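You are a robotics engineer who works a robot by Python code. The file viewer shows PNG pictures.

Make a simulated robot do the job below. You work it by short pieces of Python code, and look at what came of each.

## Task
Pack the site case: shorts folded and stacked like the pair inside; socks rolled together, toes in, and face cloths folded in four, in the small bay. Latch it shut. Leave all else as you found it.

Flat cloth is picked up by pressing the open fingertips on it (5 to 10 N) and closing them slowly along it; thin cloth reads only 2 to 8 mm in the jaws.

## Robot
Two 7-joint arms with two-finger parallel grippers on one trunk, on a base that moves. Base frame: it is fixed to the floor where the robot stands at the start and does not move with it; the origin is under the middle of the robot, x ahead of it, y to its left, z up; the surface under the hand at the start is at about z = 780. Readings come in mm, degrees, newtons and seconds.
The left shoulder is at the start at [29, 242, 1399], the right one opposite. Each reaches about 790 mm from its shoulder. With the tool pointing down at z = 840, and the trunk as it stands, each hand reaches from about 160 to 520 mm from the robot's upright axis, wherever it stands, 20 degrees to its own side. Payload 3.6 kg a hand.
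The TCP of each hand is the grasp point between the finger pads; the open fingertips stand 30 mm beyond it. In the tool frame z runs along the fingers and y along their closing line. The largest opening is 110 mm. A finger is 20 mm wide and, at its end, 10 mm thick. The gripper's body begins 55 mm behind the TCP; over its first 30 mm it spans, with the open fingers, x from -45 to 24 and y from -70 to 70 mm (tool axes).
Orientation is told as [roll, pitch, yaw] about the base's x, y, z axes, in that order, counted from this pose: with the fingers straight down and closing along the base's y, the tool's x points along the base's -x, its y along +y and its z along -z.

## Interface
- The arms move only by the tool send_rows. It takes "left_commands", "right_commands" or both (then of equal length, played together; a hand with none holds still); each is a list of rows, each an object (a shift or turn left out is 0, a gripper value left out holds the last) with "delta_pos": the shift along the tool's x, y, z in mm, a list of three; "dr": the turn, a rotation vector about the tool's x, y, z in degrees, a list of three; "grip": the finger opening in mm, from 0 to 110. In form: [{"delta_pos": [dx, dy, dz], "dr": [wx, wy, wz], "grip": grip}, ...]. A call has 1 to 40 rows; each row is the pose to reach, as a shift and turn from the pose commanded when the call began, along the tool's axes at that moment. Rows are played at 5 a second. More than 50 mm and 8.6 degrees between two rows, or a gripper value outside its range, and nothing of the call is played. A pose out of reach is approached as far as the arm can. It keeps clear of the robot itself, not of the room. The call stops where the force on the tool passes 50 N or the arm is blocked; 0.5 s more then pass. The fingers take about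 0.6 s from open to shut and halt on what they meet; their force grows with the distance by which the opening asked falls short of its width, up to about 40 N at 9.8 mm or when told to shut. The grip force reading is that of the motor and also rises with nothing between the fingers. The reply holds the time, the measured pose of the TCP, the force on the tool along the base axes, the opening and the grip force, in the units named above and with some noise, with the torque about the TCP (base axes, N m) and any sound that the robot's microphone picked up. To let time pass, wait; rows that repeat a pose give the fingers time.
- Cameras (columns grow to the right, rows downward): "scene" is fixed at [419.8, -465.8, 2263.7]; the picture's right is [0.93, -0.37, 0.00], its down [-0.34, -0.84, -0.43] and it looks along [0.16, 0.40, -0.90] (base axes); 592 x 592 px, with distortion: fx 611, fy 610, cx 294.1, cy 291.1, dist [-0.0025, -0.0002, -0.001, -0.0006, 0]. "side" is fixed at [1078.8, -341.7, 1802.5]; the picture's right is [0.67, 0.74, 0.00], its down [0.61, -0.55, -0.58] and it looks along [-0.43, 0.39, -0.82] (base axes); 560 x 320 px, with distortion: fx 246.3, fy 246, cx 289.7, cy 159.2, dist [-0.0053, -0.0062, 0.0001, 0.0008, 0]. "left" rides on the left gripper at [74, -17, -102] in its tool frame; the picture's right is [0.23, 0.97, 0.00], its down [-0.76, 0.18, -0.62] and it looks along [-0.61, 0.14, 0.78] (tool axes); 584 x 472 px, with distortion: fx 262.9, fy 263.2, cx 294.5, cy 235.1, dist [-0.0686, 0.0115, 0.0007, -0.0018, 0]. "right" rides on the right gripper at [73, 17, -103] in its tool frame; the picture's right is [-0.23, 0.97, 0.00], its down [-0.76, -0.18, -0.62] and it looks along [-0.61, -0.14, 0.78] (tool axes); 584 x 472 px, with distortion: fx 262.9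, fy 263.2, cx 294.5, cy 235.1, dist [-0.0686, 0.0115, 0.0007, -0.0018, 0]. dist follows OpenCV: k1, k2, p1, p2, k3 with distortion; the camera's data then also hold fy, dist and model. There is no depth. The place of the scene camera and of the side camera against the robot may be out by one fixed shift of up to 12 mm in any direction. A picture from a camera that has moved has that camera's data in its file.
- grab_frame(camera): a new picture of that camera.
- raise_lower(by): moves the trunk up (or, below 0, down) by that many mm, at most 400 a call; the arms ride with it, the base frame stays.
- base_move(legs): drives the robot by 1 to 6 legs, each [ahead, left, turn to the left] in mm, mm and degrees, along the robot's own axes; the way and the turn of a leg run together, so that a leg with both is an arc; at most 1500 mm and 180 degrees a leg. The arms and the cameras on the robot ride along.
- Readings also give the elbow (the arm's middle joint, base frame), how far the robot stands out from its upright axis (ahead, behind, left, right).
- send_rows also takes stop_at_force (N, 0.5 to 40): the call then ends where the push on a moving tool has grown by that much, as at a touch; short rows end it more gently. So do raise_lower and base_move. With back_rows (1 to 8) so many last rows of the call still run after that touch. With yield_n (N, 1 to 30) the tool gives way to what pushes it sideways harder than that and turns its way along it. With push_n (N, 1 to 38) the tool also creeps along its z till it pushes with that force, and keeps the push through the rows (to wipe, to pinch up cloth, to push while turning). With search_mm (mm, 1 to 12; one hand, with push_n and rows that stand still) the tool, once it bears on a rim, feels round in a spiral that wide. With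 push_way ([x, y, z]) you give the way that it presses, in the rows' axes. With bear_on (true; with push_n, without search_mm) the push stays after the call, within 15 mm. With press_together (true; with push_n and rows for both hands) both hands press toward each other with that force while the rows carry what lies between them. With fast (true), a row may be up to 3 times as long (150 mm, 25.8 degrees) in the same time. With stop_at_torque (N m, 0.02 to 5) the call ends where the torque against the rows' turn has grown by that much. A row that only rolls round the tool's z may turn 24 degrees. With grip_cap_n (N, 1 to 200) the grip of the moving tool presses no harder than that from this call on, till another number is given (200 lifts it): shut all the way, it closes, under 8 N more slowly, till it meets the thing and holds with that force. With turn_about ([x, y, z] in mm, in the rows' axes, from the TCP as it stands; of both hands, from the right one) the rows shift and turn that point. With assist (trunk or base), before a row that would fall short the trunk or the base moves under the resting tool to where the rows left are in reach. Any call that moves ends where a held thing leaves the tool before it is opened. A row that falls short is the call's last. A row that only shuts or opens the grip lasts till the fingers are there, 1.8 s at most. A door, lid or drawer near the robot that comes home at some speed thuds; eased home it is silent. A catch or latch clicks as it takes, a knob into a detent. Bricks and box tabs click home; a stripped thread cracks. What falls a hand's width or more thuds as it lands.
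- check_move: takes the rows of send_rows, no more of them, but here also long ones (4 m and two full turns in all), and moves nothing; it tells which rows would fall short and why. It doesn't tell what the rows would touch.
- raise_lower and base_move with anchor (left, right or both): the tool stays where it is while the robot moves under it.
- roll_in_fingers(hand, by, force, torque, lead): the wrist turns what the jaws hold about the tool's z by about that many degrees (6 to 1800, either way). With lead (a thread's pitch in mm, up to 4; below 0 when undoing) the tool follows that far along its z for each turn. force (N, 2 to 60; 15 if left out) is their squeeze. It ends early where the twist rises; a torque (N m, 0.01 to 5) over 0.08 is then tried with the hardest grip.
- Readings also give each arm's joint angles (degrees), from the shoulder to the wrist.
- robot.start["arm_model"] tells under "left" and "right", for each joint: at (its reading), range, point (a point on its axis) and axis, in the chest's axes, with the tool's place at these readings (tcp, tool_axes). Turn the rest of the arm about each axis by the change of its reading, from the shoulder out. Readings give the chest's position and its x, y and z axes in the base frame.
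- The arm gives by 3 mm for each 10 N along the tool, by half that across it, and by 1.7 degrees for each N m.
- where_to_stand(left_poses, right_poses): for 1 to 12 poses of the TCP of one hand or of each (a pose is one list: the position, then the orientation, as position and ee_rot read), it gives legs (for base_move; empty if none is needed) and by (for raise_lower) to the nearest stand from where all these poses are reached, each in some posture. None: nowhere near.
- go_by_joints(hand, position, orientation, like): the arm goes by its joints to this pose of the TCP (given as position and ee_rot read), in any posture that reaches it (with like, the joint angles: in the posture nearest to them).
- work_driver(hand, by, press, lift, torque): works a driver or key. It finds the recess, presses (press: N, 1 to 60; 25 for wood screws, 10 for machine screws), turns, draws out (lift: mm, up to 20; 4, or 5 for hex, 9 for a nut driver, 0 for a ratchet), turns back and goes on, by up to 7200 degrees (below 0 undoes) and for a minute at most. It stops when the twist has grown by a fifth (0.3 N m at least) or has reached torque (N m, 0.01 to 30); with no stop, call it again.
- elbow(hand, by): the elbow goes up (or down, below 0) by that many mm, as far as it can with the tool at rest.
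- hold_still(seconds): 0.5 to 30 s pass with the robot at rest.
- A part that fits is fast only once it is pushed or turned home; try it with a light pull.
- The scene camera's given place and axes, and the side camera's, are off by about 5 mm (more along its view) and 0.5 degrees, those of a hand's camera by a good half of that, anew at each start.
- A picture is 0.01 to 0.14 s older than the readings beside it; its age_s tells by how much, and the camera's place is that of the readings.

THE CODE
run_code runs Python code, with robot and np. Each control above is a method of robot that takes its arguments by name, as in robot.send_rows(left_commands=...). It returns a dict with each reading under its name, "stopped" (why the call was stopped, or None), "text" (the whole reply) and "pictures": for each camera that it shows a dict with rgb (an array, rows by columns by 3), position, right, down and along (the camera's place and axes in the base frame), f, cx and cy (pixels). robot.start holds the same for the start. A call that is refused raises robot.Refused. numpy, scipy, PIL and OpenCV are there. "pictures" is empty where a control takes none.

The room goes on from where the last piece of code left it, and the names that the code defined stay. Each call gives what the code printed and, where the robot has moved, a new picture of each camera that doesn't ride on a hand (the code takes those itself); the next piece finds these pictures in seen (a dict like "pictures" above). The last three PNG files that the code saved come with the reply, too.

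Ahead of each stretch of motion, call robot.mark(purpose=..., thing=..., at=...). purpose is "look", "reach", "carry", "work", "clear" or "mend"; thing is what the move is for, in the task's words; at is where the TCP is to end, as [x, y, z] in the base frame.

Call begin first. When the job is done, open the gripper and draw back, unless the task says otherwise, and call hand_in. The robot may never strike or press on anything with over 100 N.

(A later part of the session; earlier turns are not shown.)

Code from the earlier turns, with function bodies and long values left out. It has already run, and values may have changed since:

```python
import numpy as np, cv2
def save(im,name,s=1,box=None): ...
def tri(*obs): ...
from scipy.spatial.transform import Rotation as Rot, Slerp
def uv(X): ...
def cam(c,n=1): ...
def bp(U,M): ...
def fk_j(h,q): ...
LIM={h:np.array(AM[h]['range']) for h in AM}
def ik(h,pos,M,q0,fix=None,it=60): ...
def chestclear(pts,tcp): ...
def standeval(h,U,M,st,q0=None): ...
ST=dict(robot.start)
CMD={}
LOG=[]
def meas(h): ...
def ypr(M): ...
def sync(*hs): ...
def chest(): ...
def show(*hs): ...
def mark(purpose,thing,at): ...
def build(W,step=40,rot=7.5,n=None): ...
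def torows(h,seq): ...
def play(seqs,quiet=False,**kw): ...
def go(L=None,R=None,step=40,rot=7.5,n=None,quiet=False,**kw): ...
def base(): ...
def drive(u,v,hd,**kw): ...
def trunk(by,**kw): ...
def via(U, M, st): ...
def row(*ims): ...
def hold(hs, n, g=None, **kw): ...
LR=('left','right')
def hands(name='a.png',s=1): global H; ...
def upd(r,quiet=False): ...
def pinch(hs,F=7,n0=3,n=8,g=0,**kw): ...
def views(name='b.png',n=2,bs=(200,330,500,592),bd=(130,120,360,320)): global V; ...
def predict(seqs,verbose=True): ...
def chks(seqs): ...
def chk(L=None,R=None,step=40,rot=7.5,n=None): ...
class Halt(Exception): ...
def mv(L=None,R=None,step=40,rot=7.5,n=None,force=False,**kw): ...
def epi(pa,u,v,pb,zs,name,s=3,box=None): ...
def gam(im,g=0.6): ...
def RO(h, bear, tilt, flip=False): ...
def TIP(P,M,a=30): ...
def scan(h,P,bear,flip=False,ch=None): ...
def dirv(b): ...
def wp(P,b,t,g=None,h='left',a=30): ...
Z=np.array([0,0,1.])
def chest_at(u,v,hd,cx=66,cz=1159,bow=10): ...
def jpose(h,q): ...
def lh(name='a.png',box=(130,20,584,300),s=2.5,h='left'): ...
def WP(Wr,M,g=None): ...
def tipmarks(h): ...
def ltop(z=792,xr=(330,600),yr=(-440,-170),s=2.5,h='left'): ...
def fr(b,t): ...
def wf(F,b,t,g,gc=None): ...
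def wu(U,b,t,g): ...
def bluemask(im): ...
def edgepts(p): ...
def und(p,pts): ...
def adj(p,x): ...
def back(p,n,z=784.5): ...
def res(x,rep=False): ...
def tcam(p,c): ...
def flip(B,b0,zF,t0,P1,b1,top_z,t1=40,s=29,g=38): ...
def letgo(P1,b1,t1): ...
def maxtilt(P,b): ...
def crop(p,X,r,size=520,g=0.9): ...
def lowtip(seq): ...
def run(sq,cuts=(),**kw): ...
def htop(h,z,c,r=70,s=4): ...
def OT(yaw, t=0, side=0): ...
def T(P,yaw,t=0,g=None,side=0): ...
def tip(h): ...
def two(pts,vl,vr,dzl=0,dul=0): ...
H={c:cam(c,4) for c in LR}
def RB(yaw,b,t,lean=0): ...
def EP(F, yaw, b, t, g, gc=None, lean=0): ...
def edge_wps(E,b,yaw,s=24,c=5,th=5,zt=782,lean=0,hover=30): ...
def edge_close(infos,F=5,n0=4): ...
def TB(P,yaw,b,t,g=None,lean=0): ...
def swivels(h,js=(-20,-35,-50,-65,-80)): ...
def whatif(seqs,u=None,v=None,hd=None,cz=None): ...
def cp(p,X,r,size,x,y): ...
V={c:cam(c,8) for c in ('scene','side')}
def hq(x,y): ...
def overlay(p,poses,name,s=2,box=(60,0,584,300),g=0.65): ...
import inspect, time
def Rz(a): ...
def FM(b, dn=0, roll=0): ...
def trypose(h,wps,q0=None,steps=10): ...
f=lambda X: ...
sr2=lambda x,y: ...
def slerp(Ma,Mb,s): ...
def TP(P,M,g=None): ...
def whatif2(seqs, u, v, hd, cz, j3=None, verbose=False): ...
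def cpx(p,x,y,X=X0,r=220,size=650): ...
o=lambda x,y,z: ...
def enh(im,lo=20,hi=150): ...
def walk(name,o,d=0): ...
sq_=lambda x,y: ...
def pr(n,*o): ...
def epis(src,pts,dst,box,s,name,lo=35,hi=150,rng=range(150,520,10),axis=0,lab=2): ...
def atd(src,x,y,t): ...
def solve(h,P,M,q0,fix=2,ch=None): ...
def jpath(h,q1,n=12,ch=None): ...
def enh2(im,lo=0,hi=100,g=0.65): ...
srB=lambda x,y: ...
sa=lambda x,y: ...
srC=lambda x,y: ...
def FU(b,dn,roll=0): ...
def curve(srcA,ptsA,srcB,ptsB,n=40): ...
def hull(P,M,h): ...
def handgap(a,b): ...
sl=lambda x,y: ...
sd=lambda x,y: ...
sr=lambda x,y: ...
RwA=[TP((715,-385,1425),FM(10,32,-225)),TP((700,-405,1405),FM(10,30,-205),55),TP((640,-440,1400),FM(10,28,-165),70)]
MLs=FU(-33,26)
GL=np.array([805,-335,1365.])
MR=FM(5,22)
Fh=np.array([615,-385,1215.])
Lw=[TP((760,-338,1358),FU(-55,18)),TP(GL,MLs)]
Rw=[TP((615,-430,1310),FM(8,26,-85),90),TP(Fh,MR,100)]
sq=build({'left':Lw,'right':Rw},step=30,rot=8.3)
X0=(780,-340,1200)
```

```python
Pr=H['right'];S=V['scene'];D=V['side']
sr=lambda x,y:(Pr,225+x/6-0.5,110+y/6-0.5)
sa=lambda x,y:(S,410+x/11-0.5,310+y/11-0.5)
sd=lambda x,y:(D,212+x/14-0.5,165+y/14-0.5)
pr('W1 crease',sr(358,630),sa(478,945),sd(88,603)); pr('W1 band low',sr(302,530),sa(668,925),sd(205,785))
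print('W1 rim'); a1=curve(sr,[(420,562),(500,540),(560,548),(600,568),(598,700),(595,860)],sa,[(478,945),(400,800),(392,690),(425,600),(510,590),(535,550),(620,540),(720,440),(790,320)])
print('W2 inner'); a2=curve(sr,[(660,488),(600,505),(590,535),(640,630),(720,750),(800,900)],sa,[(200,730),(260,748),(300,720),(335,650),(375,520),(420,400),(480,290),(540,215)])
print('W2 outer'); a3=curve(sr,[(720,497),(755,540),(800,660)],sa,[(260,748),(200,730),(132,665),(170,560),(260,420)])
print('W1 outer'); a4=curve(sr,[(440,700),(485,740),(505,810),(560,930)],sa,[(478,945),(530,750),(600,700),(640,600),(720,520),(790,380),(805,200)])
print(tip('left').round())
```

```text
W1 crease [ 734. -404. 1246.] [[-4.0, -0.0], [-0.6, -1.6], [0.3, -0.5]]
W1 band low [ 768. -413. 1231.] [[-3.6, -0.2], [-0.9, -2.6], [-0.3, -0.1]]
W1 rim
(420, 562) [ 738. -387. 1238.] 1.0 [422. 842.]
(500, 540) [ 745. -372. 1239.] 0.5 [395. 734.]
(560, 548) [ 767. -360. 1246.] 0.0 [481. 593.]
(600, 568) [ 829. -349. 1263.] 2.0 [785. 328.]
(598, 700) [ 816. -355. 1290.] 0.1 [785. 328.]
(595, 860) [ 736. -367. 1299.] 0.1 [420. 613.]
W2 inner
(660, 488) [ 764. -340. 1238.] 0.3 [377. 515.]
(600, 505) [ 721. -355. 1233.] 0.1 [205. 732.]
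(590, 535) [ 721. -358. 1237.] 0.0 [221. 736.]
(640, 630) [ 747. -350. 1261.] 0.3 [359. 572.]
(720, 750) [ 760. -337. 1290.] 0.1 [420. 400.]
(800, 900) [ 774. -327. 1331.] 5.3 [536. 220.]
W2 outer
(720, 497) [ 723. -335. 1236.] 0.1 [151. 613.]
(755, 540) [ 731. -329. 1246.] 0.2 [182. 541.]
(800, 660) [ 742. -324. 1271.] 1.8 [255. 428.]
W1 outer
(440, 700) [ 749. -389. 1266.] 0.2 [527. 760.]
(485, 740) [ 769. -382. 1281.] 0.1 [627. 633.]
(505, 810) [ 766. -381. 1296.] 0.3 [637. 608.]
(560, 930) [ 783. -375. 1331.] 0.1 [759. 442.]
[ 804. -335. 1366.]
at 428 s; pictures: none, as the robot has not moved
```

```python
MR=FM(9,26); Ft=np.array([763,-368,1236.])
Rw=[TP(Ft-110*MR[:,2]-Z*25,FM(7,24),108),TP(Ft-48*MR[:,2],MR,110)]
print([handgap(CMD['left'],w_) for w_ in Rw+[TP(Ft,MR)]]); chk(R=Rw+[TP(Ft,MR,110)])
mark('reach','shorts',TIP(Ft,MR))
mv(R=Rw,step=30)
H['right']=cam('right',1);PrC=H['right']
p=dict(PrC); p['rgb']=enh2(PrC['rgb'],0,140,0.85)
overlay(p,[(TIP(Ft,MR),MR,110)],'a.png',s=3,box=(130,40,470,320),g=1.0)
```

```text
[(77, np.int64(8), np.int64(7)), (43, np.int64(8), np.int64(7)), (49, np.int64(7), np.int64(8))]
  pred right 6 rows; elbow v -393.0 -360.0 zmin 1060.0 q [47, -19, -3, 101, 150, 101, 135] err 0 []
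  pred right 5 rows; elbow v -395.0 -378.0 zmin 1051.0 q [47, -15, -6, 111, 147, 114, 133] err 0 []
   stops so far : 1
R [ 693.6 -378.2 1271.1] ypr [10. 64. -0.] F [-1.3 -2.5 -0.4] gap 108.7 gf 0.0 elb [ 381. -378. 1104.] q [47, -15, -6, 112, 146, 114, 133]
at 430 s; pictures: scene, side, a.png
```

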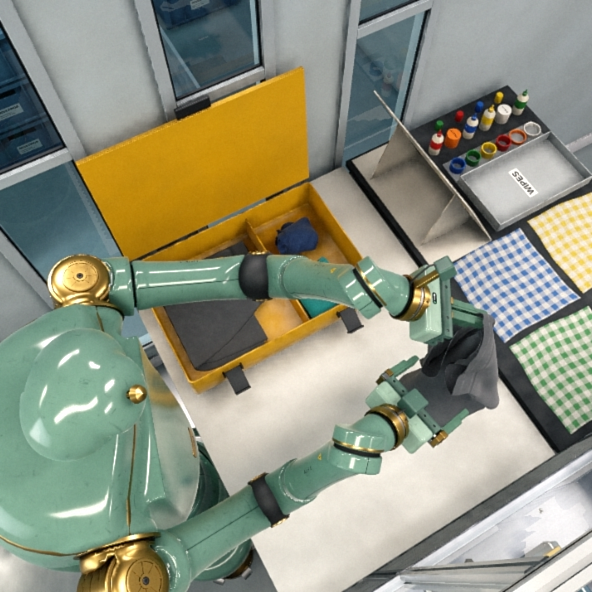

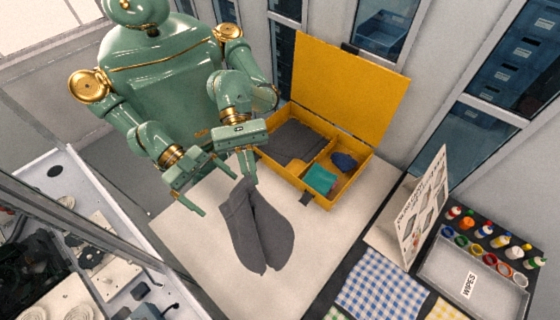

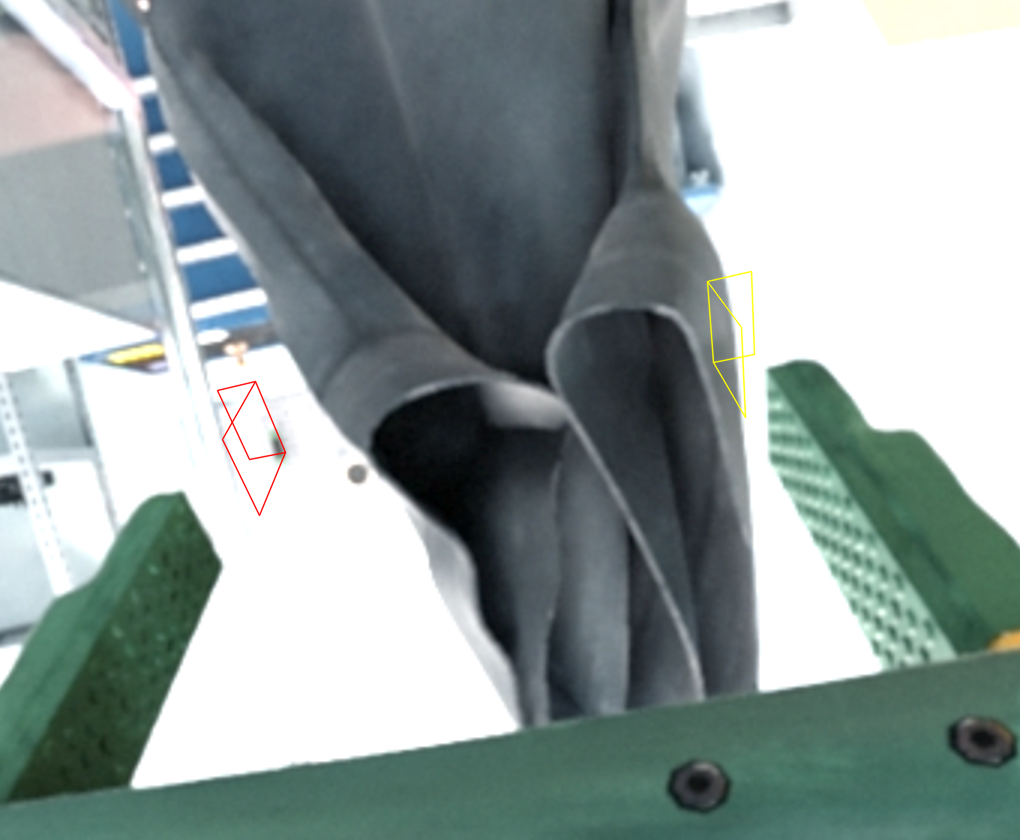

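```python
srC=lambda x,y:(PrC,130+x/3-0.5,40+y/3-0.5)
for nm,a,b in [('W1 crease',(370,447),(358,630)),('W1 bottom',(470,382),(490,540)),('W1 inner',(566,410),(600,568)),('W1 bandlow',(322,395),(302,530)),('W2 bottom',(630,308),(665,488)),('W2 inner',(548,360),(585,530)),('W2 bandlow',(655,190),(735,312))]:
    t=tri(srC(*a),sr(*b)); print(nm,t[0].round(),np.abs(np.array(t[1])).max().round(1),'tool',(MR.T@(t[0]-Ft)).round())
```

```text
W1 crease [ 741. -399. 1248.] 2.5 tool [  0. -27. -29.]
W1 bottom [ 748. -373. 1239.] 0.9 tool [  4.  -3. -16.]
W1 inner [ 749. -354. 1249.] 2.1 tool [ -6.  17. -16.]
W1 bandlow [ 775. -409. 1233.] 0.1 tool [  0. -42.   6.]
W2 bottom [ 717. -343. 1232.] 3.0 tool [ 22.  32. -36.]
W2 inner [ 733. -357. 1238.] 1.0 tool [ 10.  16. -26.]
W2 bandlow [ 742. -325. 1208.] 0.9 tool [32. 46. -1.]
at 430 s; pictures: none, as the robot has not moved
```

```python
Ft2=Ft+MR@np.array([-5,7,6.]); MR2=FM(18,26)
Rw=[TP(Ft2-42*MR2[:,2],slerp(MR,MR2,.8),110),TP(Ft2,MR2,110)]
print([handgap(CMD['left'],w_) for w_ in Rw])
mv(R=Rw,step=20)
H['right']=cam('right',1); save(enh2(H['right']['rgb'],0,140,0.85),'a.png',2,(100,20,520,330))
V['scene']=cam('scene',2); save(enh(V['scene']['rgb'],15,160),'b.png',7,(390,305,510,425))
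```

```text
[(41, np.int64(8), np.int64(8)), (44, np.int64(7), np.int64(8))]
  pred right 4 rows; elbow v -387.0 -371.0 zmin 1111.0 q [50, -18, 0, 97, 159, 103, 127] err 0 []
   stops so far : 1
R [ 743.7 -367.9 1252.2] ypr [18. 64.  0.] F [-1.3 -2.2 -0.2] gap 108.7 gf 0.1 elb [ 394. -371. 1120.] q [50, -18, 0, 97, 159, 103, 128]
at 433 s; pictures: scene, side, a.png, b.png
```

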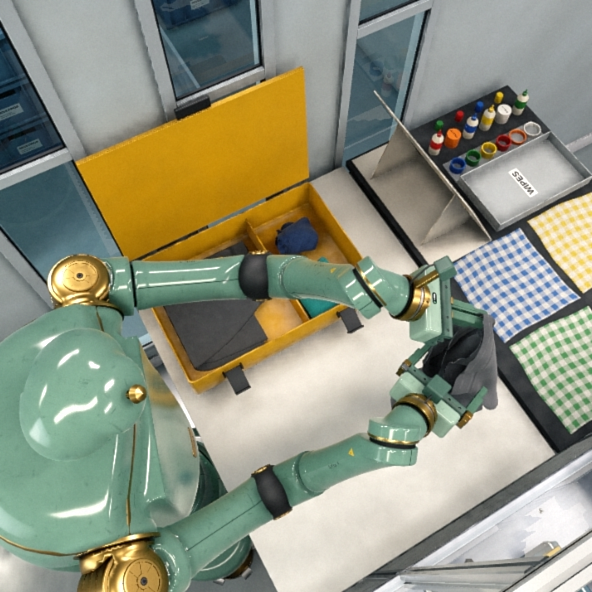

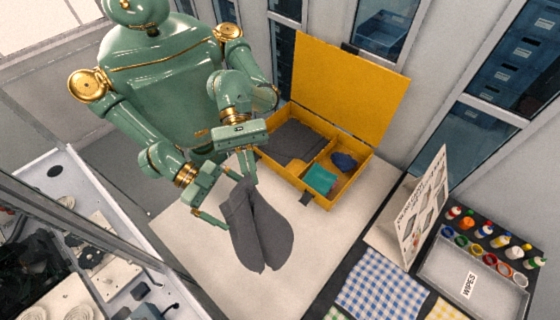

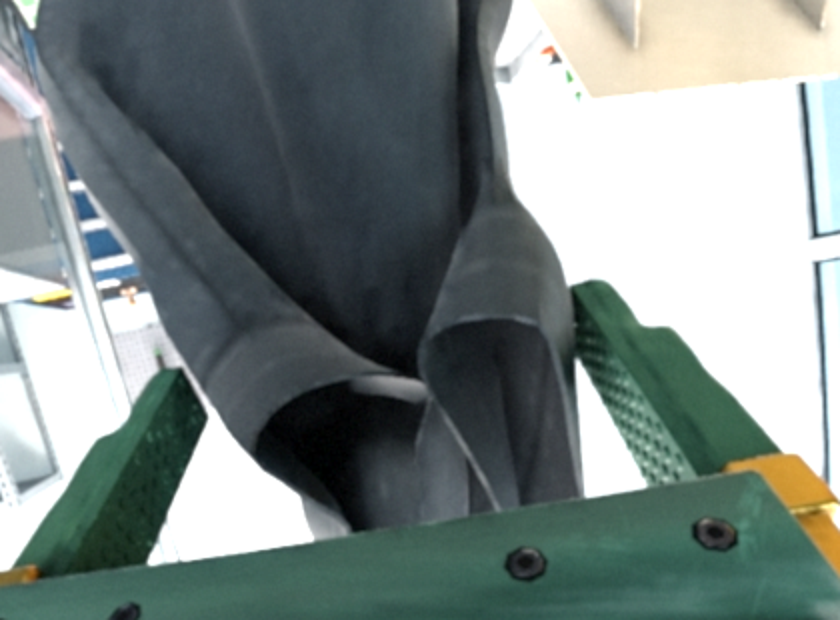

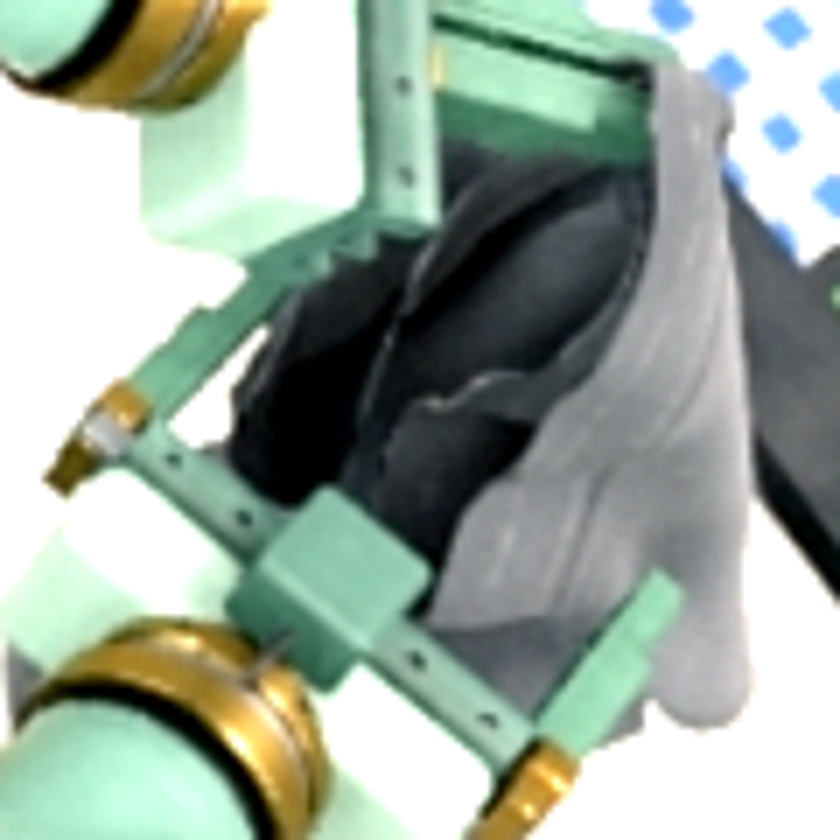

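```python
mv(R=[TP(Ft2,MR2,75),TP(Ft2,MR2,42)],n=[1,1])
H['right']=cam('right',1); save(enh2(H['right']['rgb'],0,140,0.85),'a.png',3,(150,60,450,300))
V['scene']=cam('scene',2); save(enh(V['scene']['rgb'],15,160),'b.png',7,(390,305,510,425))
```

```text
pred right 2 rows; elbow v -372.0 -372.0 zmin 1120.0 q [50, -18, 0, 97, 159, 103, 127] err 0 []
   stops so far : 1
R [ 743.4 -367.3 1252.2] ypr [18. 64. -0.] F [-1.2 -2.  -0.1] gap 41.4 gf 0.1 elb [ 392. -370. 1120.] q [50, -18, 0, 98, 159, 103, 127]
at 436 s; pictures: scene, side, a.png, b.png
```

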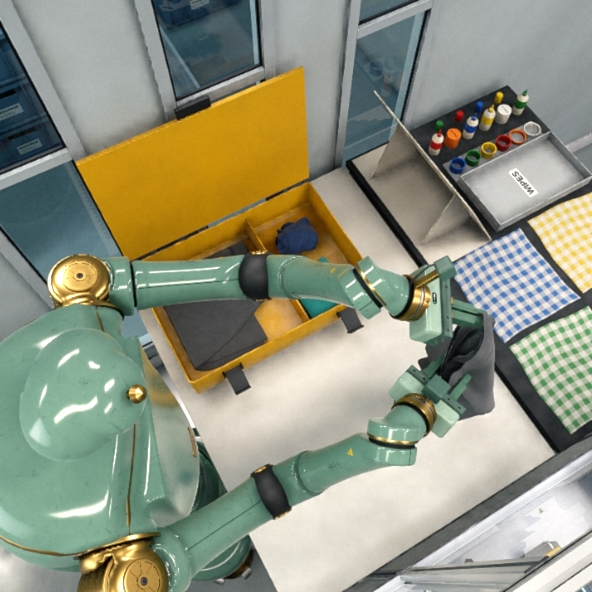

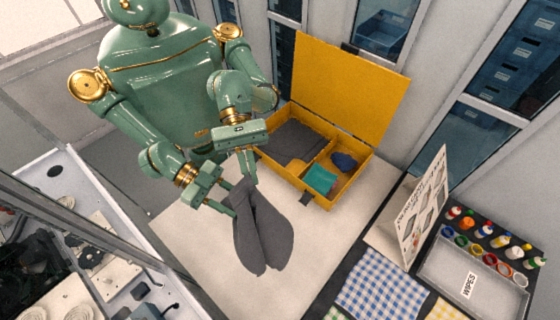

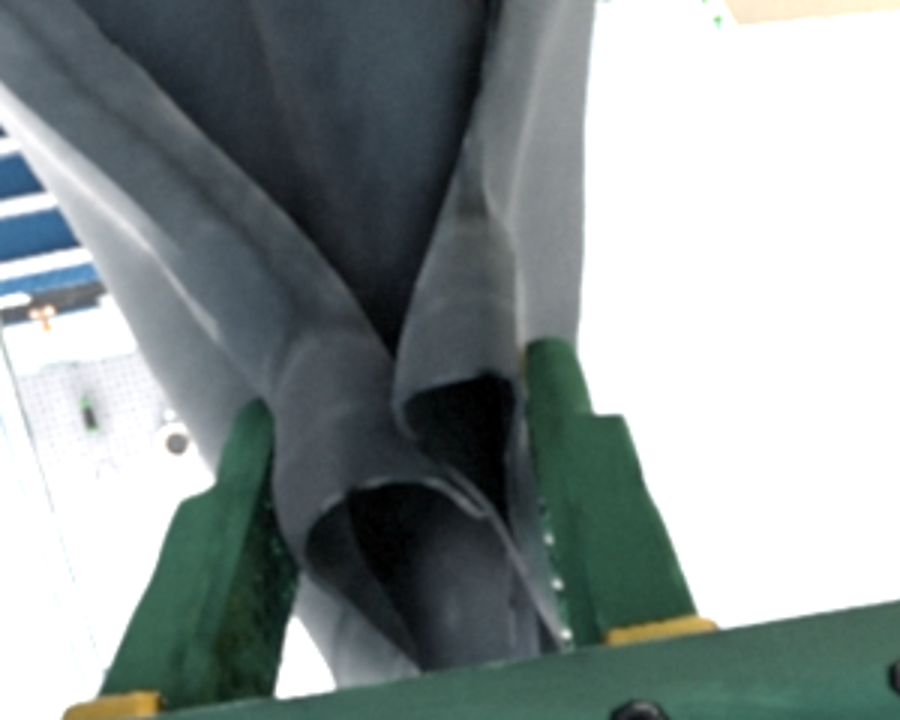

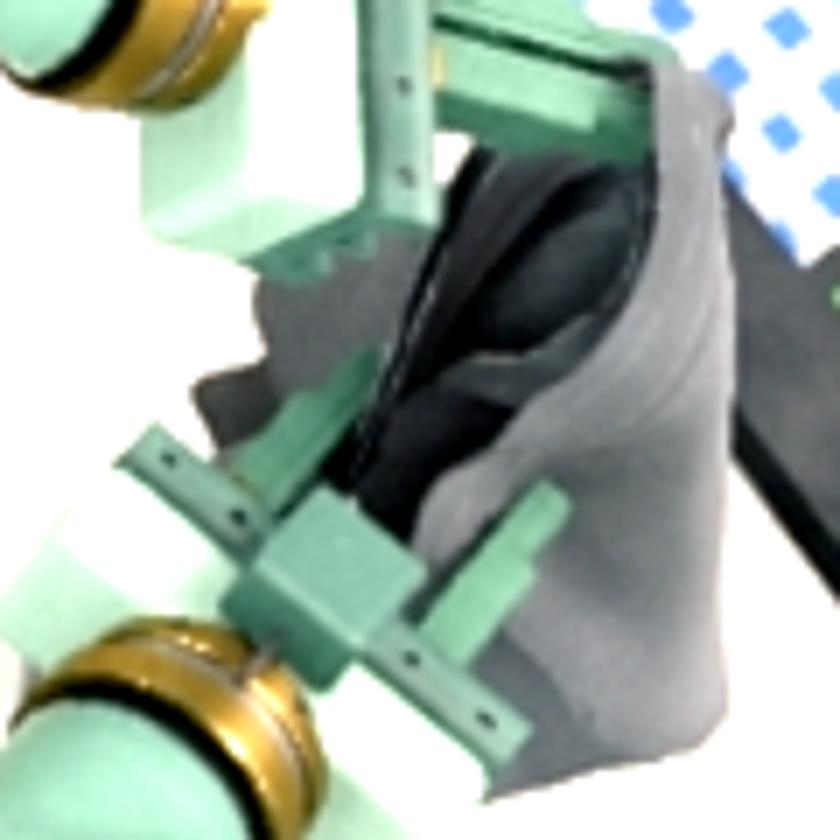

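```python
show()
hands('h.png')
views('v.png')
```

```text
L [ 781.1 -320.1 1378.6] ypr [146. -64.  -0.] F [-1.3  0.9 -3.1] gap 3.0 gf 40.2 elb [ 552.  -39. 1259.] q [81, -2, -35, 78, 51, -99, -125]
R [ 743.4 -367.3 1252.2] ypr [18. 64. -0.] F [-1.2 -2.  -0.1] gap 41.4 gf 0.1 elb [ 392. -370. 1120.] q [50, -18, 0, 98, 159, 103, 127]
at 436 s; pictures: h.png, v.png
```

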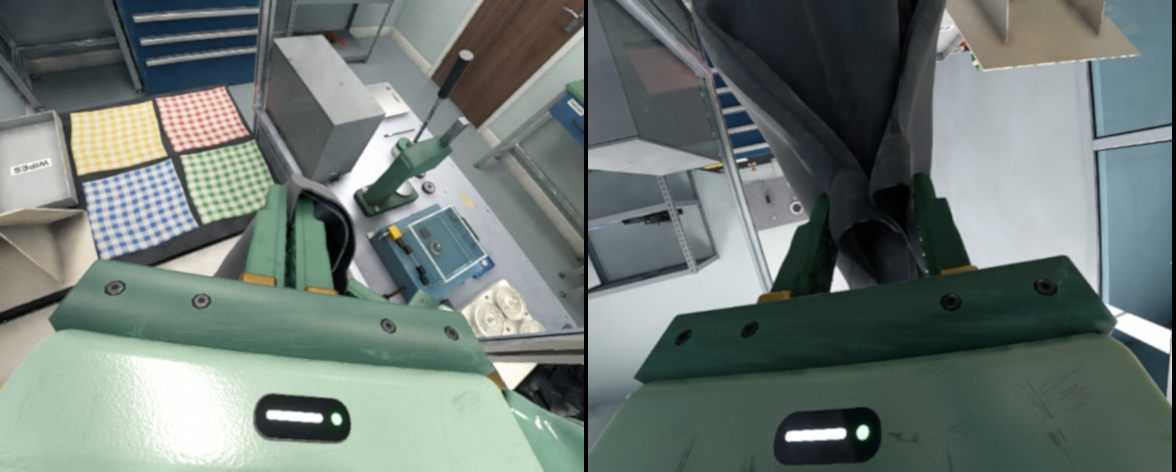

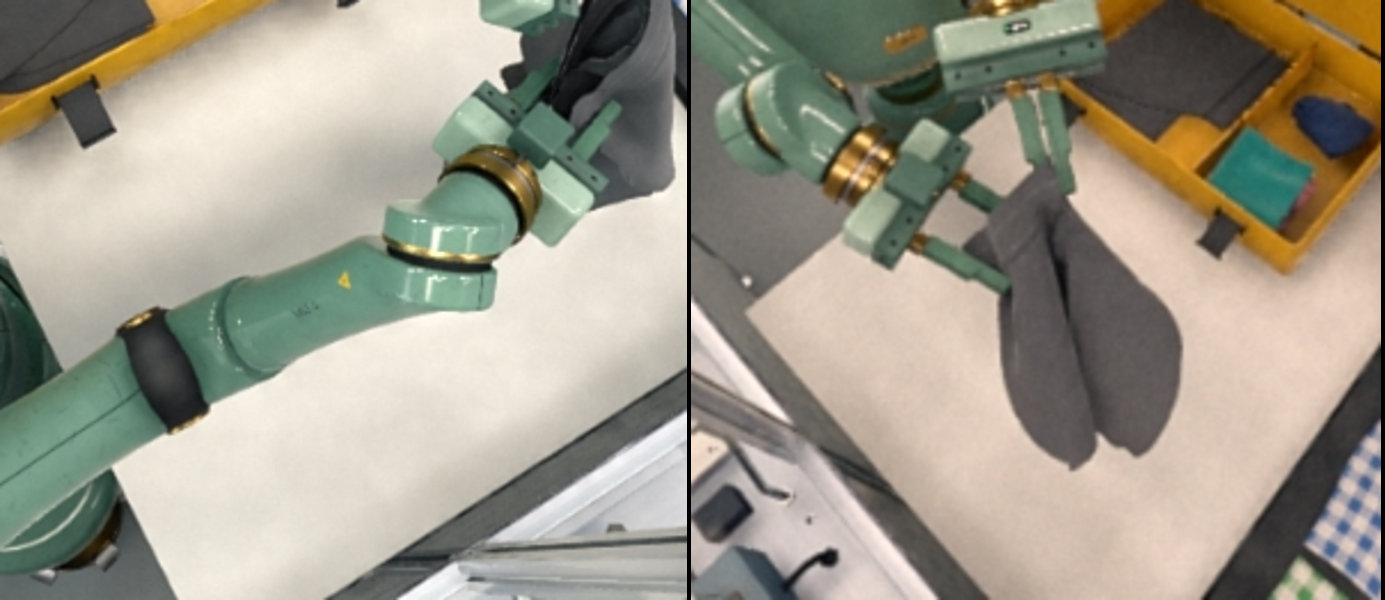

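```python
mark('reach','shorts',Ft2)
r=mv(R=[TP(Ft2,MR2,0)],n=[1],grip_cap_n=200)
show()
hands('h.png')
views('v.png',bs=(330,250,592,520),bd=(130,120,360,320))
```

```text
pred right 1 rows; elbow v -371.0 -371.0 zmin 1120.0 q [50, -18, 0, 97, 159, 103, 127] err 0 []
   stops so far : 1
R [ 743.8 -367.4 1252.4] ypr [18. 64. -0.] F [-0.9 -1.7  0.7] gap 6.1 gf 17.1 elb [ 392. -370. 1120.] q [50, -18, 0, 97, 159, 103, 127]
L [ 781.1 -320.2 1378.4] ypr [147. -64.  -0.] F [-1.5  0.6 -4. ] gap 3.0 gf 40.1 elb [ 552.  -39. 1259.] q [81, -2, -35, 78, 51, -98, -125]
R [ 743.8 -367.4 1252.4] ypr [18. 64. -0.] F [-0.9 -1.7  0.7] gap 6.1 gf 17.1 elb [ 392. -370. 1120.] q [50, -18, 0, 97, 159, 103, 127]
at 442 s; pictures: scene, side, h.png, v.png
```

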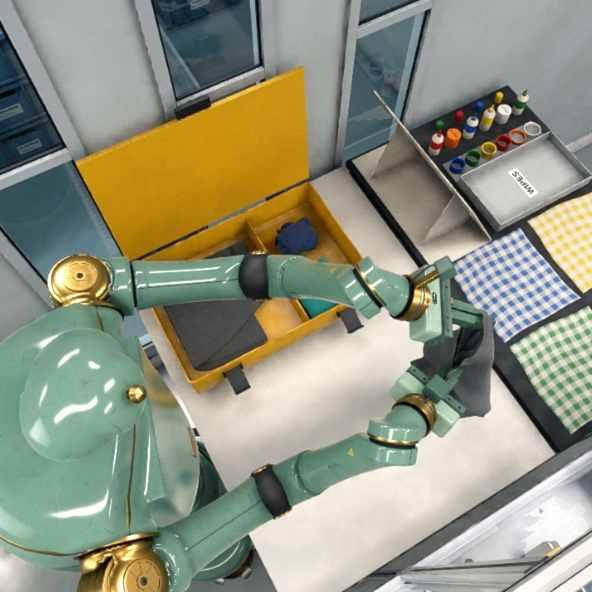

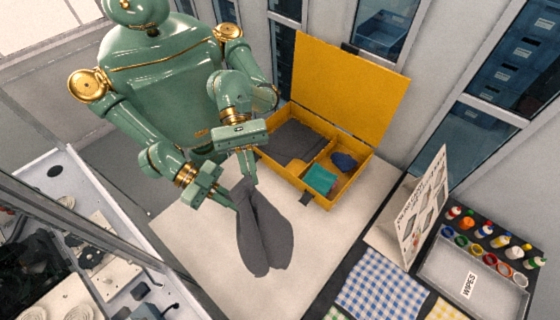

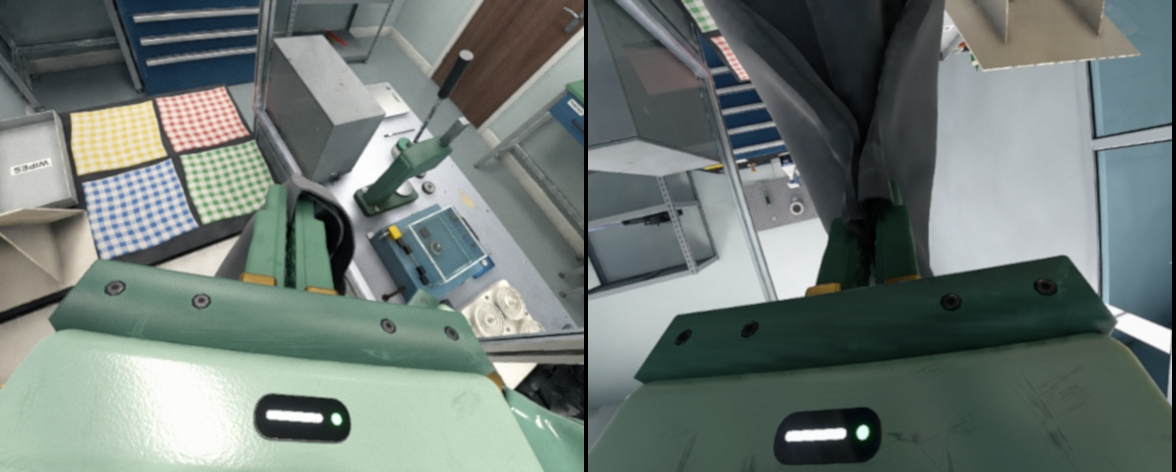

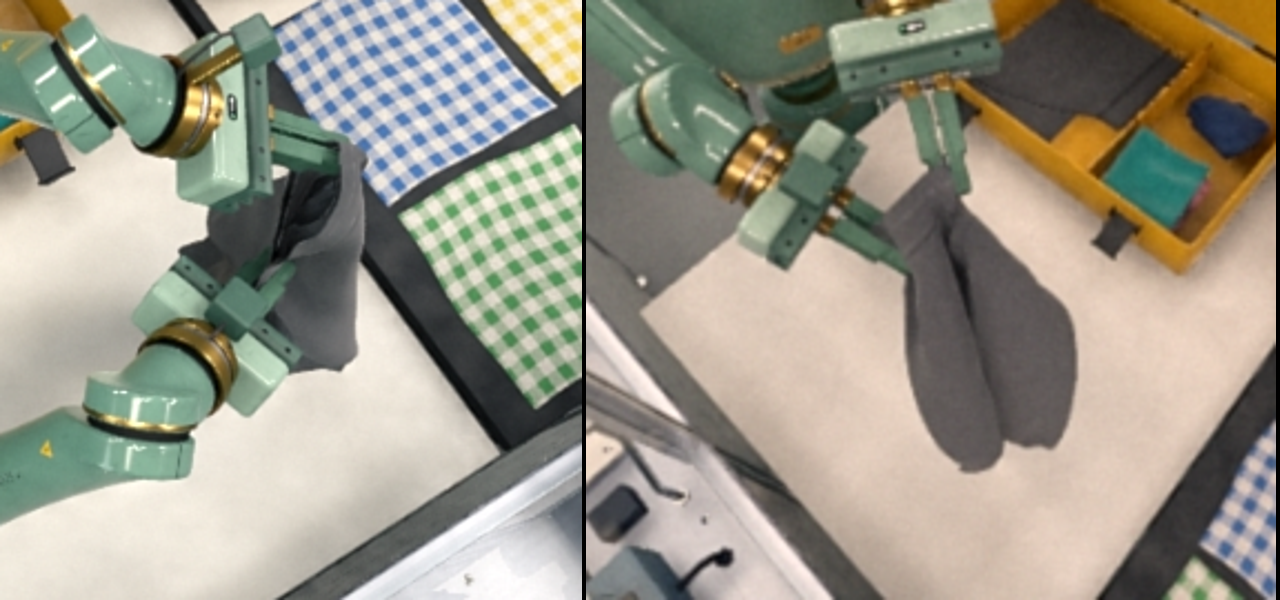

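```python
print(ST['stands out'], ST['robot x, y, heading'])
am=robot.start['arm_model']
for h in LR:
    print(h,[ (j['range']) for j in (am[h]['joints'] if 'joints' in am[h] else [])] or am[h])
import re
seenb=[]
for t in LOG:
    m=re.search(r'robot x, y, heading[^\[]*\[([^\]]*)\]',t); c_=re.search(r'chest position[^\[]*\[([^\]]*)\]',t)
    if m:
        x,y,hd_=[float(a) for a in m.group(1).split(',')]; b=uv([x,y]); cz=float(c_.group(1).split(',')[2]) if c_ else 0
        k=(round(b[0]/10)*10,round(b[1]/10)*10,round(hd_-7.4),round(cz/30)*30)
        if not seenb or seenb[-1]!=k: seenb.append(k)
print(seenb)
print(LOG[-1])
```

```text
[680.0, 300.0, 300.0, 310.0] [176.8, -141.5, -6.5]
left {'at': [60.28, 13.69, -84.72, 100.52, 97.44, -113.2, 121.72], 'range': [[-66.0, 170.0], [-23.0, 147.0], [-147.0, 147.0], [2.0, 144.0], [-164.0, 164.0], [-164.0, 164.0], [-172.0, 172.0]], 'point': [[19.5, 173.8, 0.2], [19.5, 241.8, 0.2], [98.5, 264.0, -44.8], [290.1, 287.5, -151.0], [324.1, 197.5, -160.3], [342.1, 2.7, -150.1], [343.1, 2.4, -205.1]], 'axis': [[0.0, -1.0, 0.0001], [0.4954, 0.0001, 0.8687], [-0.844, -0.2367, 0.4814], [-0.4744, -0.0894, -0.8758], [-0.092, 0.9944, -0.0517], [-0.7445, 0.4593, 0.4845], [-0.0182, 0.0049, 0.9998]], 'slides': [False, False, False, False, False, False, False], 'tcp': [345.6, 1.8, -340.1], 'tool_axes': [[-0.9998, 0.0021, -0.0182], [0.0022, 1.0, -0.0049], [0.0182, -0.0049, -0.9998]]}
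right {'at': [6.19, 22.28, -3.09, 110.66, 144.23, 147.59, 131.4], 'range': [[-66.0, 170.0], [-23.0, 147.0], [-147.0, 147.0], [2.0, 144.0], [-164.0, 164.0], [-164.0, 164.0], [-172.0, 172.0]], 'point': [[19.5, -173.6, 0.3], [19.5, -241.6, 0.3], [28.9, -277.1, -85.8], [79.7, -358.5, -284.2], [175.2, -351.7, -270.9], [350.6, -316.3, -191.3], [352.1, -316.6, -246.2]], 'axis': [[0.0, -1.0, 0.0001], [-0.9941, 0.0, -0.1081], [0.1001, -0.3793, -0.9199], [0.0126, -0.924, 0.3823], [0.8956, 0.1805, 0.4066], [0.6642, 0.5688, -0.4852], [0.0274, -0.0054, -0.9996]], 'slides': [False, False, False, False, False, False, False], 'tcp': [355.9, -317.3, -381.2], 'tool_axes': [[-0.9996, 0.0019, -0.0274], [0.002, 1.0, -0.0053], [0.0274, -0.0054, -0.9996]]}
[(0, 0, -8, 1410), (130, -160, -10, 1410), (130, -160, -10, 1170), (130, -160, -10, 1230), (140, -210, -33, 1230), (140, -210, -33, 1170), (110, -160, -8, 1170), (110, -160, -8, 1230), (110, -160, -8, 1170), (140, -160, -8, 1170), (140, -160, -8, 1230), (140, -160, -8, 1170), (160, -160, -14, 1170), (160, -160, -14, 1290), (160, -160, -14, 1320), (160, -160, -14, 1290)]
t: 441.6
left_position: [815.8, -216.9, 1378.4]
left_ee_rot: [-0.2, 63.8, 154.0]
left_contact_force: [-1.6, 0.4, -4.0]
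left_mean force: [-1.59, 0.4, -3.82]
left_torque: [-0.05, -0.07, -0.05]
left_finger_gap: 3.0
left_finger_force: 40.1
left_joint angles: [81.1, -2.0, -34.8, 78.2, 51.2, -98.5, -125.0]
left_elbow: [552.0, 32.0, 1259.0]
right_position: [784.9, -268.5, 1252.4]
right_ee_rot: [-0.1, -64.2, 25.5]
right_contact_force: [-0.7, -1.8, 0.7]
right_mean force: [-0.73, -1.82, 0.64]
right_torque: [0.18, -0.08, 0.27]
right_finger_gap: 6.1
right_finger_force: 17.1
right_joint angles: [50.1, -18.1, 0.1, 97.4, 158.9, 102.7, 127.3]
right_elbow: [436.8, -316.2, 1119.8]
right joints allow a turn about the tool's z of: [20.0, -300.0]
trunk travel left (down, up): [-418.0, 345.0]
robot x, y, heading: [176.8, -141.5, -6.5]
stands out: [680.0, 300.0, 300.0, 310.0]
chest position: [201.3, -143.0, 1304.3]
chest axes: [[0.9914, -0.1148, -0.0636], [0.115, 0.9934, 0.0], [0.0631, -0.0073, 0.998]]
stops so far: 1
at 442 s; pictures: none, as the robot has not moved
```

```python
cxf=lambda z:np.interp(z,[1000,1160,1240,1304,1399],[125,62,37,25,11]); bwf=lambda z:np.interp(z,[1000,1160,1240,1304,1399],[20,10,6,3.6,1.4])
def chs(u,v,hd,z): return chest_at(u,v,hd,cxf(z),z,bwf(z))
def lidv(z): return 312+0.14*(z-888)
def armclear(h,c,Rc,pts,p,M):
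    W_=np.array([c+Rc@x for x in pts]); lid=1e3; case=1e3
    segs=[(W_[2],W_[3],52),(W_[3],W_[5],48),(W_[5],W_[6],45)]
    for a,b,rad in segs:
        for s in np.linspace(0,1,7):
            X=a+(b-a)*s
            du=max(351-X[0],X[0]-879,0); dz=max(X[2]-1285,0); dv=max(lidv(min(X[2],1257))-X[1],0)
            lid=min(lid,np.sqrt(du*du+dz*dz+dv*dv)-rad)
            du=max(355-X[0],X[0]-876,0); dv=max(-40-X[1],0); dz=max(X[2]-885,0); case=min(case,np.sqrt(du*du+dz*dz+dv*dv)-rad)
    return W_,lid,case
def sim(plan,verbose=1,st=None):
    if st is None:
        u,v,hd=base(); st=dict(b=[u,v,hd,chest()[0][2]],q={h:np.array(ST[h+'_joint angles'],float) for h in LR},P={h:(np.array(CMD[h][0]),CMD[h][1]) for h in LR})
    else:
        import copy; st=copy.deepcopy(st)
    tot=dict(err=0,lid=1e3,cc=1e3,q2=1e3,wall=-1e3,rw=1e3,case=1e3,lim=1e3)
    def acc(h,c,Rc,q,e,pts,p,M,loc):
        W_,lid,case=armclear(h,c,Rc,pts,p,M)
        vals=dict(err=e,lid=lid,cc=chestclear(pts,None),q2=q[1],wall=W_[3][1],rw=W_[3][1],case=case,lim=np.min(np.minimum(q-LIM[h][:,0],LIM[h][:,1]-q)))
        for d in (tot,loc):
            for k,x in vals.items(): d[k]=(max if k in('err','wall') else min)(d.get(k,x),x)
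        return W_
    for stp in plan:
        loc={h:{} for h in LR}; El={}
        if stp[0]=='arms':
            c,Rc=chs(*st['b'])
            for h,w in zip(LR,stp[1:3]):
                if w is None: continue
                p0,M0=st['P'][h]; p1,M1=w[0],w[1]; q=st['q'][h]
                n=int(max(2,np.linalg.norm(p1-p0)/40,np.degrees(Rot.from_matrix(M0.T@M1).magnitude())/8))
                for s in np.linspace(0,1,n+1)[1:]:
                    p=p0+(p1-p0)*s; M=slerp(M0,M1,s); q,e,pts=ik(h,Rc.T@(p-c),Rc.T@M,q,it=25); El[h]=acc(h,c,Rc,q,e,pts,p,M,loc[h])[3]
                st['q'][h]=q; st['P'][h]=(p1,M1)
        elif stp[0] in('ride','anchor'):
            b0=np.array(st['b'],float); b1=np.array([b0[i] if x is None else x for i,x in enumerate(stp[1:5])],float)
            c0,R0_=chs(*b0); n=8
            for h in LR:
                q=st['q'][h]; p0,M0=st['P'][h]
                for s in np.linspace(0,1,n+1)[1:]:
                    b=b0+(b1-b0)*s; c,Rc=chs(*b)
                    if stp[0]=='ride':
                        Rr=Rz(b[2]-b0[2]); p=np.r_[b[:2],0]+Rr@(p0-np.r_[b0[:2],0])+[0,0,b[3]-b0[3]]; M=Rr@M0
                    else: p,M=p0,M0
                    q,e,pts=ik(h,Rc.T@(p-c),Rc.T@M,q,it=25); El[h]=acc(h,c,Rc,q,e,pts,p,M,loc[h])[3]
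                st['q'][h]=q; st['P'][h]=(p,M)
            st['b']=list(b1)
        elif stp[0]=='j3':
            h=stp[1]; c,Rc=chs(*st['b']); q=st['q'][h].copy(); p,M=st['P'][h]
            for a in np.linspace(q[2],stp[2],8):
                q[2]=a; q,e,pts=ik(h,Rc.T@(p-c),Rc.T@M,q,fix=2); El[h]=acc(h,c,Rc,q,e,pts,p,M,loc[h])[3]
            st['q'][h]=q
        if verbose:
            for h in El:
                l=loc[h]; p,M=st['P'][h]
                print(stp[0][:4],h[0],(p+30*M[:,2]).round(),'elb',El[h].round(),'q',st['q'][h].round().astype(int).tolist(),'e',round(l['err']),'lid',round(l['lid']),'cc',round(min(l['cc'],999)),'case',round(l['case']))
    return {k:round(x) for k,x in tot.items()},st
def pair(u,z,t,side=0,vL=258,sep=143,dz=0,g=None,hd=0):
    ML=OT(-90,t,side); MR=OT(90,t,side)
    PL=np.array([u,vL,z+dz/2]); PR=np.array([u,vL-sep,z-dz/2])
    return TP(PL,ML,g),TP(PR,MR,g)
def pairat(mid,b,t,sep=143,roll=0,g=None):
    Rr=Rz(b); ML=Rr@OT(-90,t); MR=Rr@OT(90,t); d=Rr@np.array([0,1.,0])
    return TP(np.array(mid)+d*sep/2,ML,g),TP(np.array(mid)-d*sep/2,MR,g)
a,b=pairat((740,-250,1380),-12,60)
tot,s1=sim([('arms',a,b)]); print(tot,handgap(a,b))
a,b=pairat((680,-200,1380),-12,55)
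tot,s1=sim([('arms',a,b)]); print(tot,handgap(a,b))
a,b=pairat((650,-120,1380),-5,55)
tot,s1=sim([('arms',a,b)]); print(tot,handgap(a,b))
```

```text
arms l [ 755. -180. 1380.] elb [ 494. -124. 1211.] q [69, -23, -3, 104, 29, -142, -37] e 1 lid 276 cc 52 case 268
arms r [ 725. -320. 1380.] elb [ 449. -470. 1290.] q [87, 1, -45, 93, 148, 136, 86] e 0 lid 628 cc 50 case 372
{'err': 1, 'lid': 276, 'cc': 50, 'q2': -23, 'wall': -39, 'rw': -470, 'case': 268, 'lim': 0} (53, np.int64(3), np.int64(7))
arms l [ 695. -130. 1380.] elb [ 502. -121. 1226.] q [72, -23, 9, 118, 32, -164, -38] e 106 lid 275 cc 50 case 265
arms r [ 665. -270. 1380.] elb [ 448. -466. 1341.] q [97, 1, -55, 98, 151, 155, 89] e 0 lid 588 cc 49 case 370
{'err': 106, 'lid': 275, 'cc': 49, 'q2': -23, 'wall': -38, 'rw': -469, 'case': 265, 'lim': 0} (53, np.int64(4), np.int64(8))
arms l [ 656.  -49. 1380.] elb [ 511. -119. 1258.] q [79, -23, 17, 131, 14, -164, -57] e 148 lid 274 cc 48 case 252
arms r [ 644. -191. 1380.] elb [ 453. -416. 1345.] q [98, -8, -55, 96, 151, 154, 91] e 0 lid 530 cc 45 case 364
{'err': 148, 'lid': 274, 'cc': 45, 'q2': -23, 'wall': -33, 'rw': -433, 'case': 252, 'lim': 0} (53, np.int64(3), np.int64(7))
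at 442 s; pictures: none, as the robot has not moved
```

```python
SEED={'left':[60,14,-60,100,80,-113,32],'right':[50,0,-40,100,150,130,60]}
def scan(h,wp,b,js=range(-110,41,10),seed=None,full=False):
    c,Rc=chs(*b); p,M=wp[0],wp[1]; out=[]; 
    q=np.array(seed or SEED[h],float); js=list(js); j0=min(js,key=lambda a:abs(a-q[2]))
    for order in (sorted([j for j in js if j>=j0]),sorted([j for j in js if j<j0],reverse=True)):
        qq=q.copy(); qq[2]=j0; qq,e,pts=ik(h,Rc.T@(p-c),Rc.T@M,qq,fix=2,it=80)
        for j in order:
            qq[2]=j; qq,e,pts=ik(h,Rc.T@(p-c),Rc.T@M,qq,fix=2,it=30)
            if e<2:
                W_,lid,case=armclear(h,c,Rc,pts,p,M); cc=chestclear(pts,None); lim=np.min(np.minimum(qq-LIM[h][:,0],LIM[h][:,1]-qq))
                ok=lid>20 and cc>35 and qq[1]>-17 and lim>3 and -538<W_[3][1]<335 and case>15
                if ok or full: out.append((j,qq.round().astype(int).tolist(),W_[3].round(),round(lid),round(cc),ok))
    return sorted(out,key=lambda a:a[0])
KEY=[pair(600,1380,55),pair(600,1240,40),pair(450,1130,20),pair(430,1060,5,5),pair(530,970,-10,15),pair(620,820,-25,20)]
import time; t0=time.time()
for b3 in [(160,-10,10),(160,-60,10),(160,-80,20),(100,-40,10),(160,-40,0)]:
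    print('base',b3)
    for k,(a,b) in enumerate(KEY):
        s=''
        for cz in (1160,1300,1450,1600):
            l=[x[0] for x in scan('left',a,b3+(cz,))]; r_=[x[0] for x in scan('right',b,b3+(cz,))]
            f=lambda l:'%d..%d'%(l[0],l[-1]) if l else '-'
            s+=' | %d L %s R %s'%(cz,f(l),f(r_))
        print(' K',k,s)
print(time.time()-t0)
```

```text
base (160, -10, 10)
 K 0  | 1160 L - R - | 1300 L - R - | 1450 L - R - | 1600 L -10..-10 R -100..-70
 K 1  | 1160 L - R - | 1300 L - R - | 1450 L -10..-10 R -80..-70 | 1600 L -20..-10 R -90..-70
 K 2  | 1160 L - R - | 1300 L - R - | 1450 L - R - | 1600 L -10..-10 R -90..-90
 K 3  | 1160 L - R - | 1300 L - R -110..-110 | 1450 L - R -70..-70 | 1600 L -20..-10 R -
 K 4  | 1160 L - R - | 1300 L - R -40..-40 | 1450 L -30..-20 R - | 1600 L -110..-20 R -
 K 5  | 1160 L - R -20..-20 | 1300 L - R - | 1450 L - R - | 1600 L - R -
base (160, -60, 10)
 K 0  | 1160 L - R - | 1300 L - R - | 1450 L 0..0 R - | 1600 L 0..0 R -90..-80
 K 1  | 1160 L - R - | 1300 L - R - | 1450 L 0..0 R -80..-70 | 1600 L -10..0 R -90..-80
 K 2  | 1160 L - R - | 1300 L - R - | 1450 L 0..0 R - | 1600 L -10..0 R -
 K 3  | 1160 L - R - | 1300 L - R -110..-110 | 1450 L -10..-10 R - | 1600 L -20..0 R -
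 K 4  | 1160 L - R - | 1300 L - R - | 1450 L -40..-10 R - | 1600 L -110..10 R -
 K 5  | 1160 L - R - | 1300 L - R - | 1450 L - R - | 1600 L - R -
base (160, -80, 20)
 K 0  | 1160 L - R - | 1300 L - R - | 1450 L -10..0 R - | 1600 L -20..-10 R -100..-70
 K 1  | 1160 L - R - | 1300 L - R - | 1450 L -20..0 R -80..-70 | 1600 L -30..-10 R -90..-70
 K 2  | 1160 L - R - | 1300 L - R -110..-110 | 1450 L -10..-10 R -110..-110 | 1600 L -30..0 R -
 K 3  | 1160 L - R - | 1300 L - R -110..-100 | 1450 L -30..-20 R - | 1600 L -40..-10 R -
 K 4  | 1160 L - R - | 1300 L - R - | 1450 L -70..-20 R - | 1600 L - R -
 K 5  | 1160 L -110..-70 R -10..-10 | 1300 L - R - | 1450 L - R - | 1600 L - R -
base (100, -40, 10)
 K 0  | 1160 L - R - | 1300 L - R - | 1450 L 0..10 R -70..-60 | 1600 L -10..0 R -90..-70
 K 1  | 1160 L - R - | 1300 L - R - | 1450 L -10..0 R -70..-60 | 1600 L -20..0 R -80..-70
 K 2  | 1160 L - R - | 1300 L - R - | 1450 L -10..-10 R -70..-70 | 1600 L -20..0 R -
 K 3  | 1160 L - R - | 1300 L - R - | 1450 L -20..-20 R - | 1600 L -30..-10 R -
 K 4  | 1160 L - R - | 1300 L - R - | 1450 L -60..-10 R - | 1600 L - R -
 K 5  | 1160 L -110..10 R - | 1300 L - R - | 1450 L - R - | 1600 L - R -
base (160, -40, 0)
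 K 0  | 1160 L - R - | 1300 L - R - | 1450 L - R - | 1600 L - R -90..-80
 K 1  | 1160 L - R - | 1300 L - R - | 1450 L 10..10 R -80..-80 | 1600 L 0..10 R -90..-90
 K 2  | 1160 L - R - | 1300 L - R - | 1450 L - R - | 1600 L 0..10 R -
 K 3  | 1160 L - R - | 1300 L - R - | 1450 L - R - | 1600 L -10..0 R -
 K 4  | 1160 L - R - | 1300 L - R - | 1450 L -20..0 R - | 1600 L -110..0 R -
 K 5  | 1160 L - R - | 1300 L -110..40 R - | 1450 L - R - | 1600 L - R -
23.064866065979004
at 442 s; pictures: none, as the robot has not moved
```

```python
for b4 in [(160,-10,10,1160),(160,60,5,1160),(160,80,0,1200)]:
    a,b=KEY[5]
    print(b4)
    for h,w in (('left',a),('right',b)):
        for x in scan(h,w,b4,js=range(-100,41,20),full=True): print('  ',h[0],x)
for b4 in [(60,60,5,1400),(160,80,0,1500)]:
    a,b=KEY[3]
    print(b4)
    for h,w in (('left',a),('right',b)):
        for x in scan(h,w,b4,js=range(-100,41,20),full=True): print('  ',h[0],x)
p=cam('scene',3); save(enh(p['rgb'],0,200),'a.png',2.2,(0,100,330,592))
p2=cam('side',3); save(enh(p2['rgb'],0,200),'b.png',3,(100,0,460,260))
```

```text
(160, -10, 10, 1160)
   l (-100, [89, 15, -100, 65, 137, -133, 4], array([ 485.,  348., 1091.]), -52, 139, np.False_)
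   l (-80, [78, 15, -80, 64, 138, -157, 21], array([ 472.,  346., 1046.]), -52, 135, np.False_)
   r (-20, [50, -14, -20, 66, 151, 154, 68], array([ 480., -114.,  946.]), 213, 46, np.True_)
(160, 60, 5, 1160)
   l (-100, [88, 15, -100, 69, 140, -132, 14], array([ 516.,  385., 1090.]), -52, 138, np.False_)
   l (-80, [77, 15, -80, 69, 143, -158, 32], array([ 501.,  384., 1041.]), -52, 133, np.False_)
(160, 80, 0, 1200)
   l (-100, [82, 17, -100, 65, 134, -126, 10], array([ 523.,  384., 1108.]), -52, 139, np.False_)
   l (-80, [71, 17, -80, 65, 132, -146, 23], array([ 505.,  384., 1064.]), -52, 132, np.False_)
   r (-20, [50, -15, -20, 54, 154, 147, 59], array([450., -73., 994.]), 213, 43, np.True_)
(60, 60, 5, 1400)
   l (-100, [80, 39, -100, 116, 98, -99, 15], array([ 306.,  501., 1343.]), -22, 178, np.False_)
   l (-80, [63, 40, -80, 116, 99, -116, 17], array([ 283.,  499., 1281.]), -44, 168, np.False_)
   l (-60, [46, 35, -60, 116, 102, -136, 21], array([ 257.,  477., 1218.]), -30, 149, np.False_)
(160, 80, 0, 1500)
   l (-100, [55, 44, -100, 126, 74, -102, 31], array([ 385.,  518., 1351.]), -18, 97, np.False_)
   l (-80, [37, 44, -80, 126, 74, -114, 26], array([ 338.,  518., 1305.]), -41, 97, np.False_)
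   l (-60, [20, 39, -60, 126, 73, -126, 21], array([ 286.,  499., 1260.]), -45, 97, np.False_)
   l (-40, [3, 27, -40, 126, 69, -139, 11], array([ 222.,  449., 1215.]), -9, 84, np.False_)
   l (-20, [-11, 4, -20, 126, 50, -144, -16], array([ 153.,  335., 1189.]), 47, 34, np.False_)
   r (-60, [16, 3, -60, 107, 145, 132, 106], array([ 284., -153., 1201.]), 213, 19, np.False_)
   r (-40, [-4, -14, -40, 107, 118, 131, 77], array([ 185.,  -68., 1201.]), 213, -70, np.False_)
at 442 s; pictures: a.png, b.png
```

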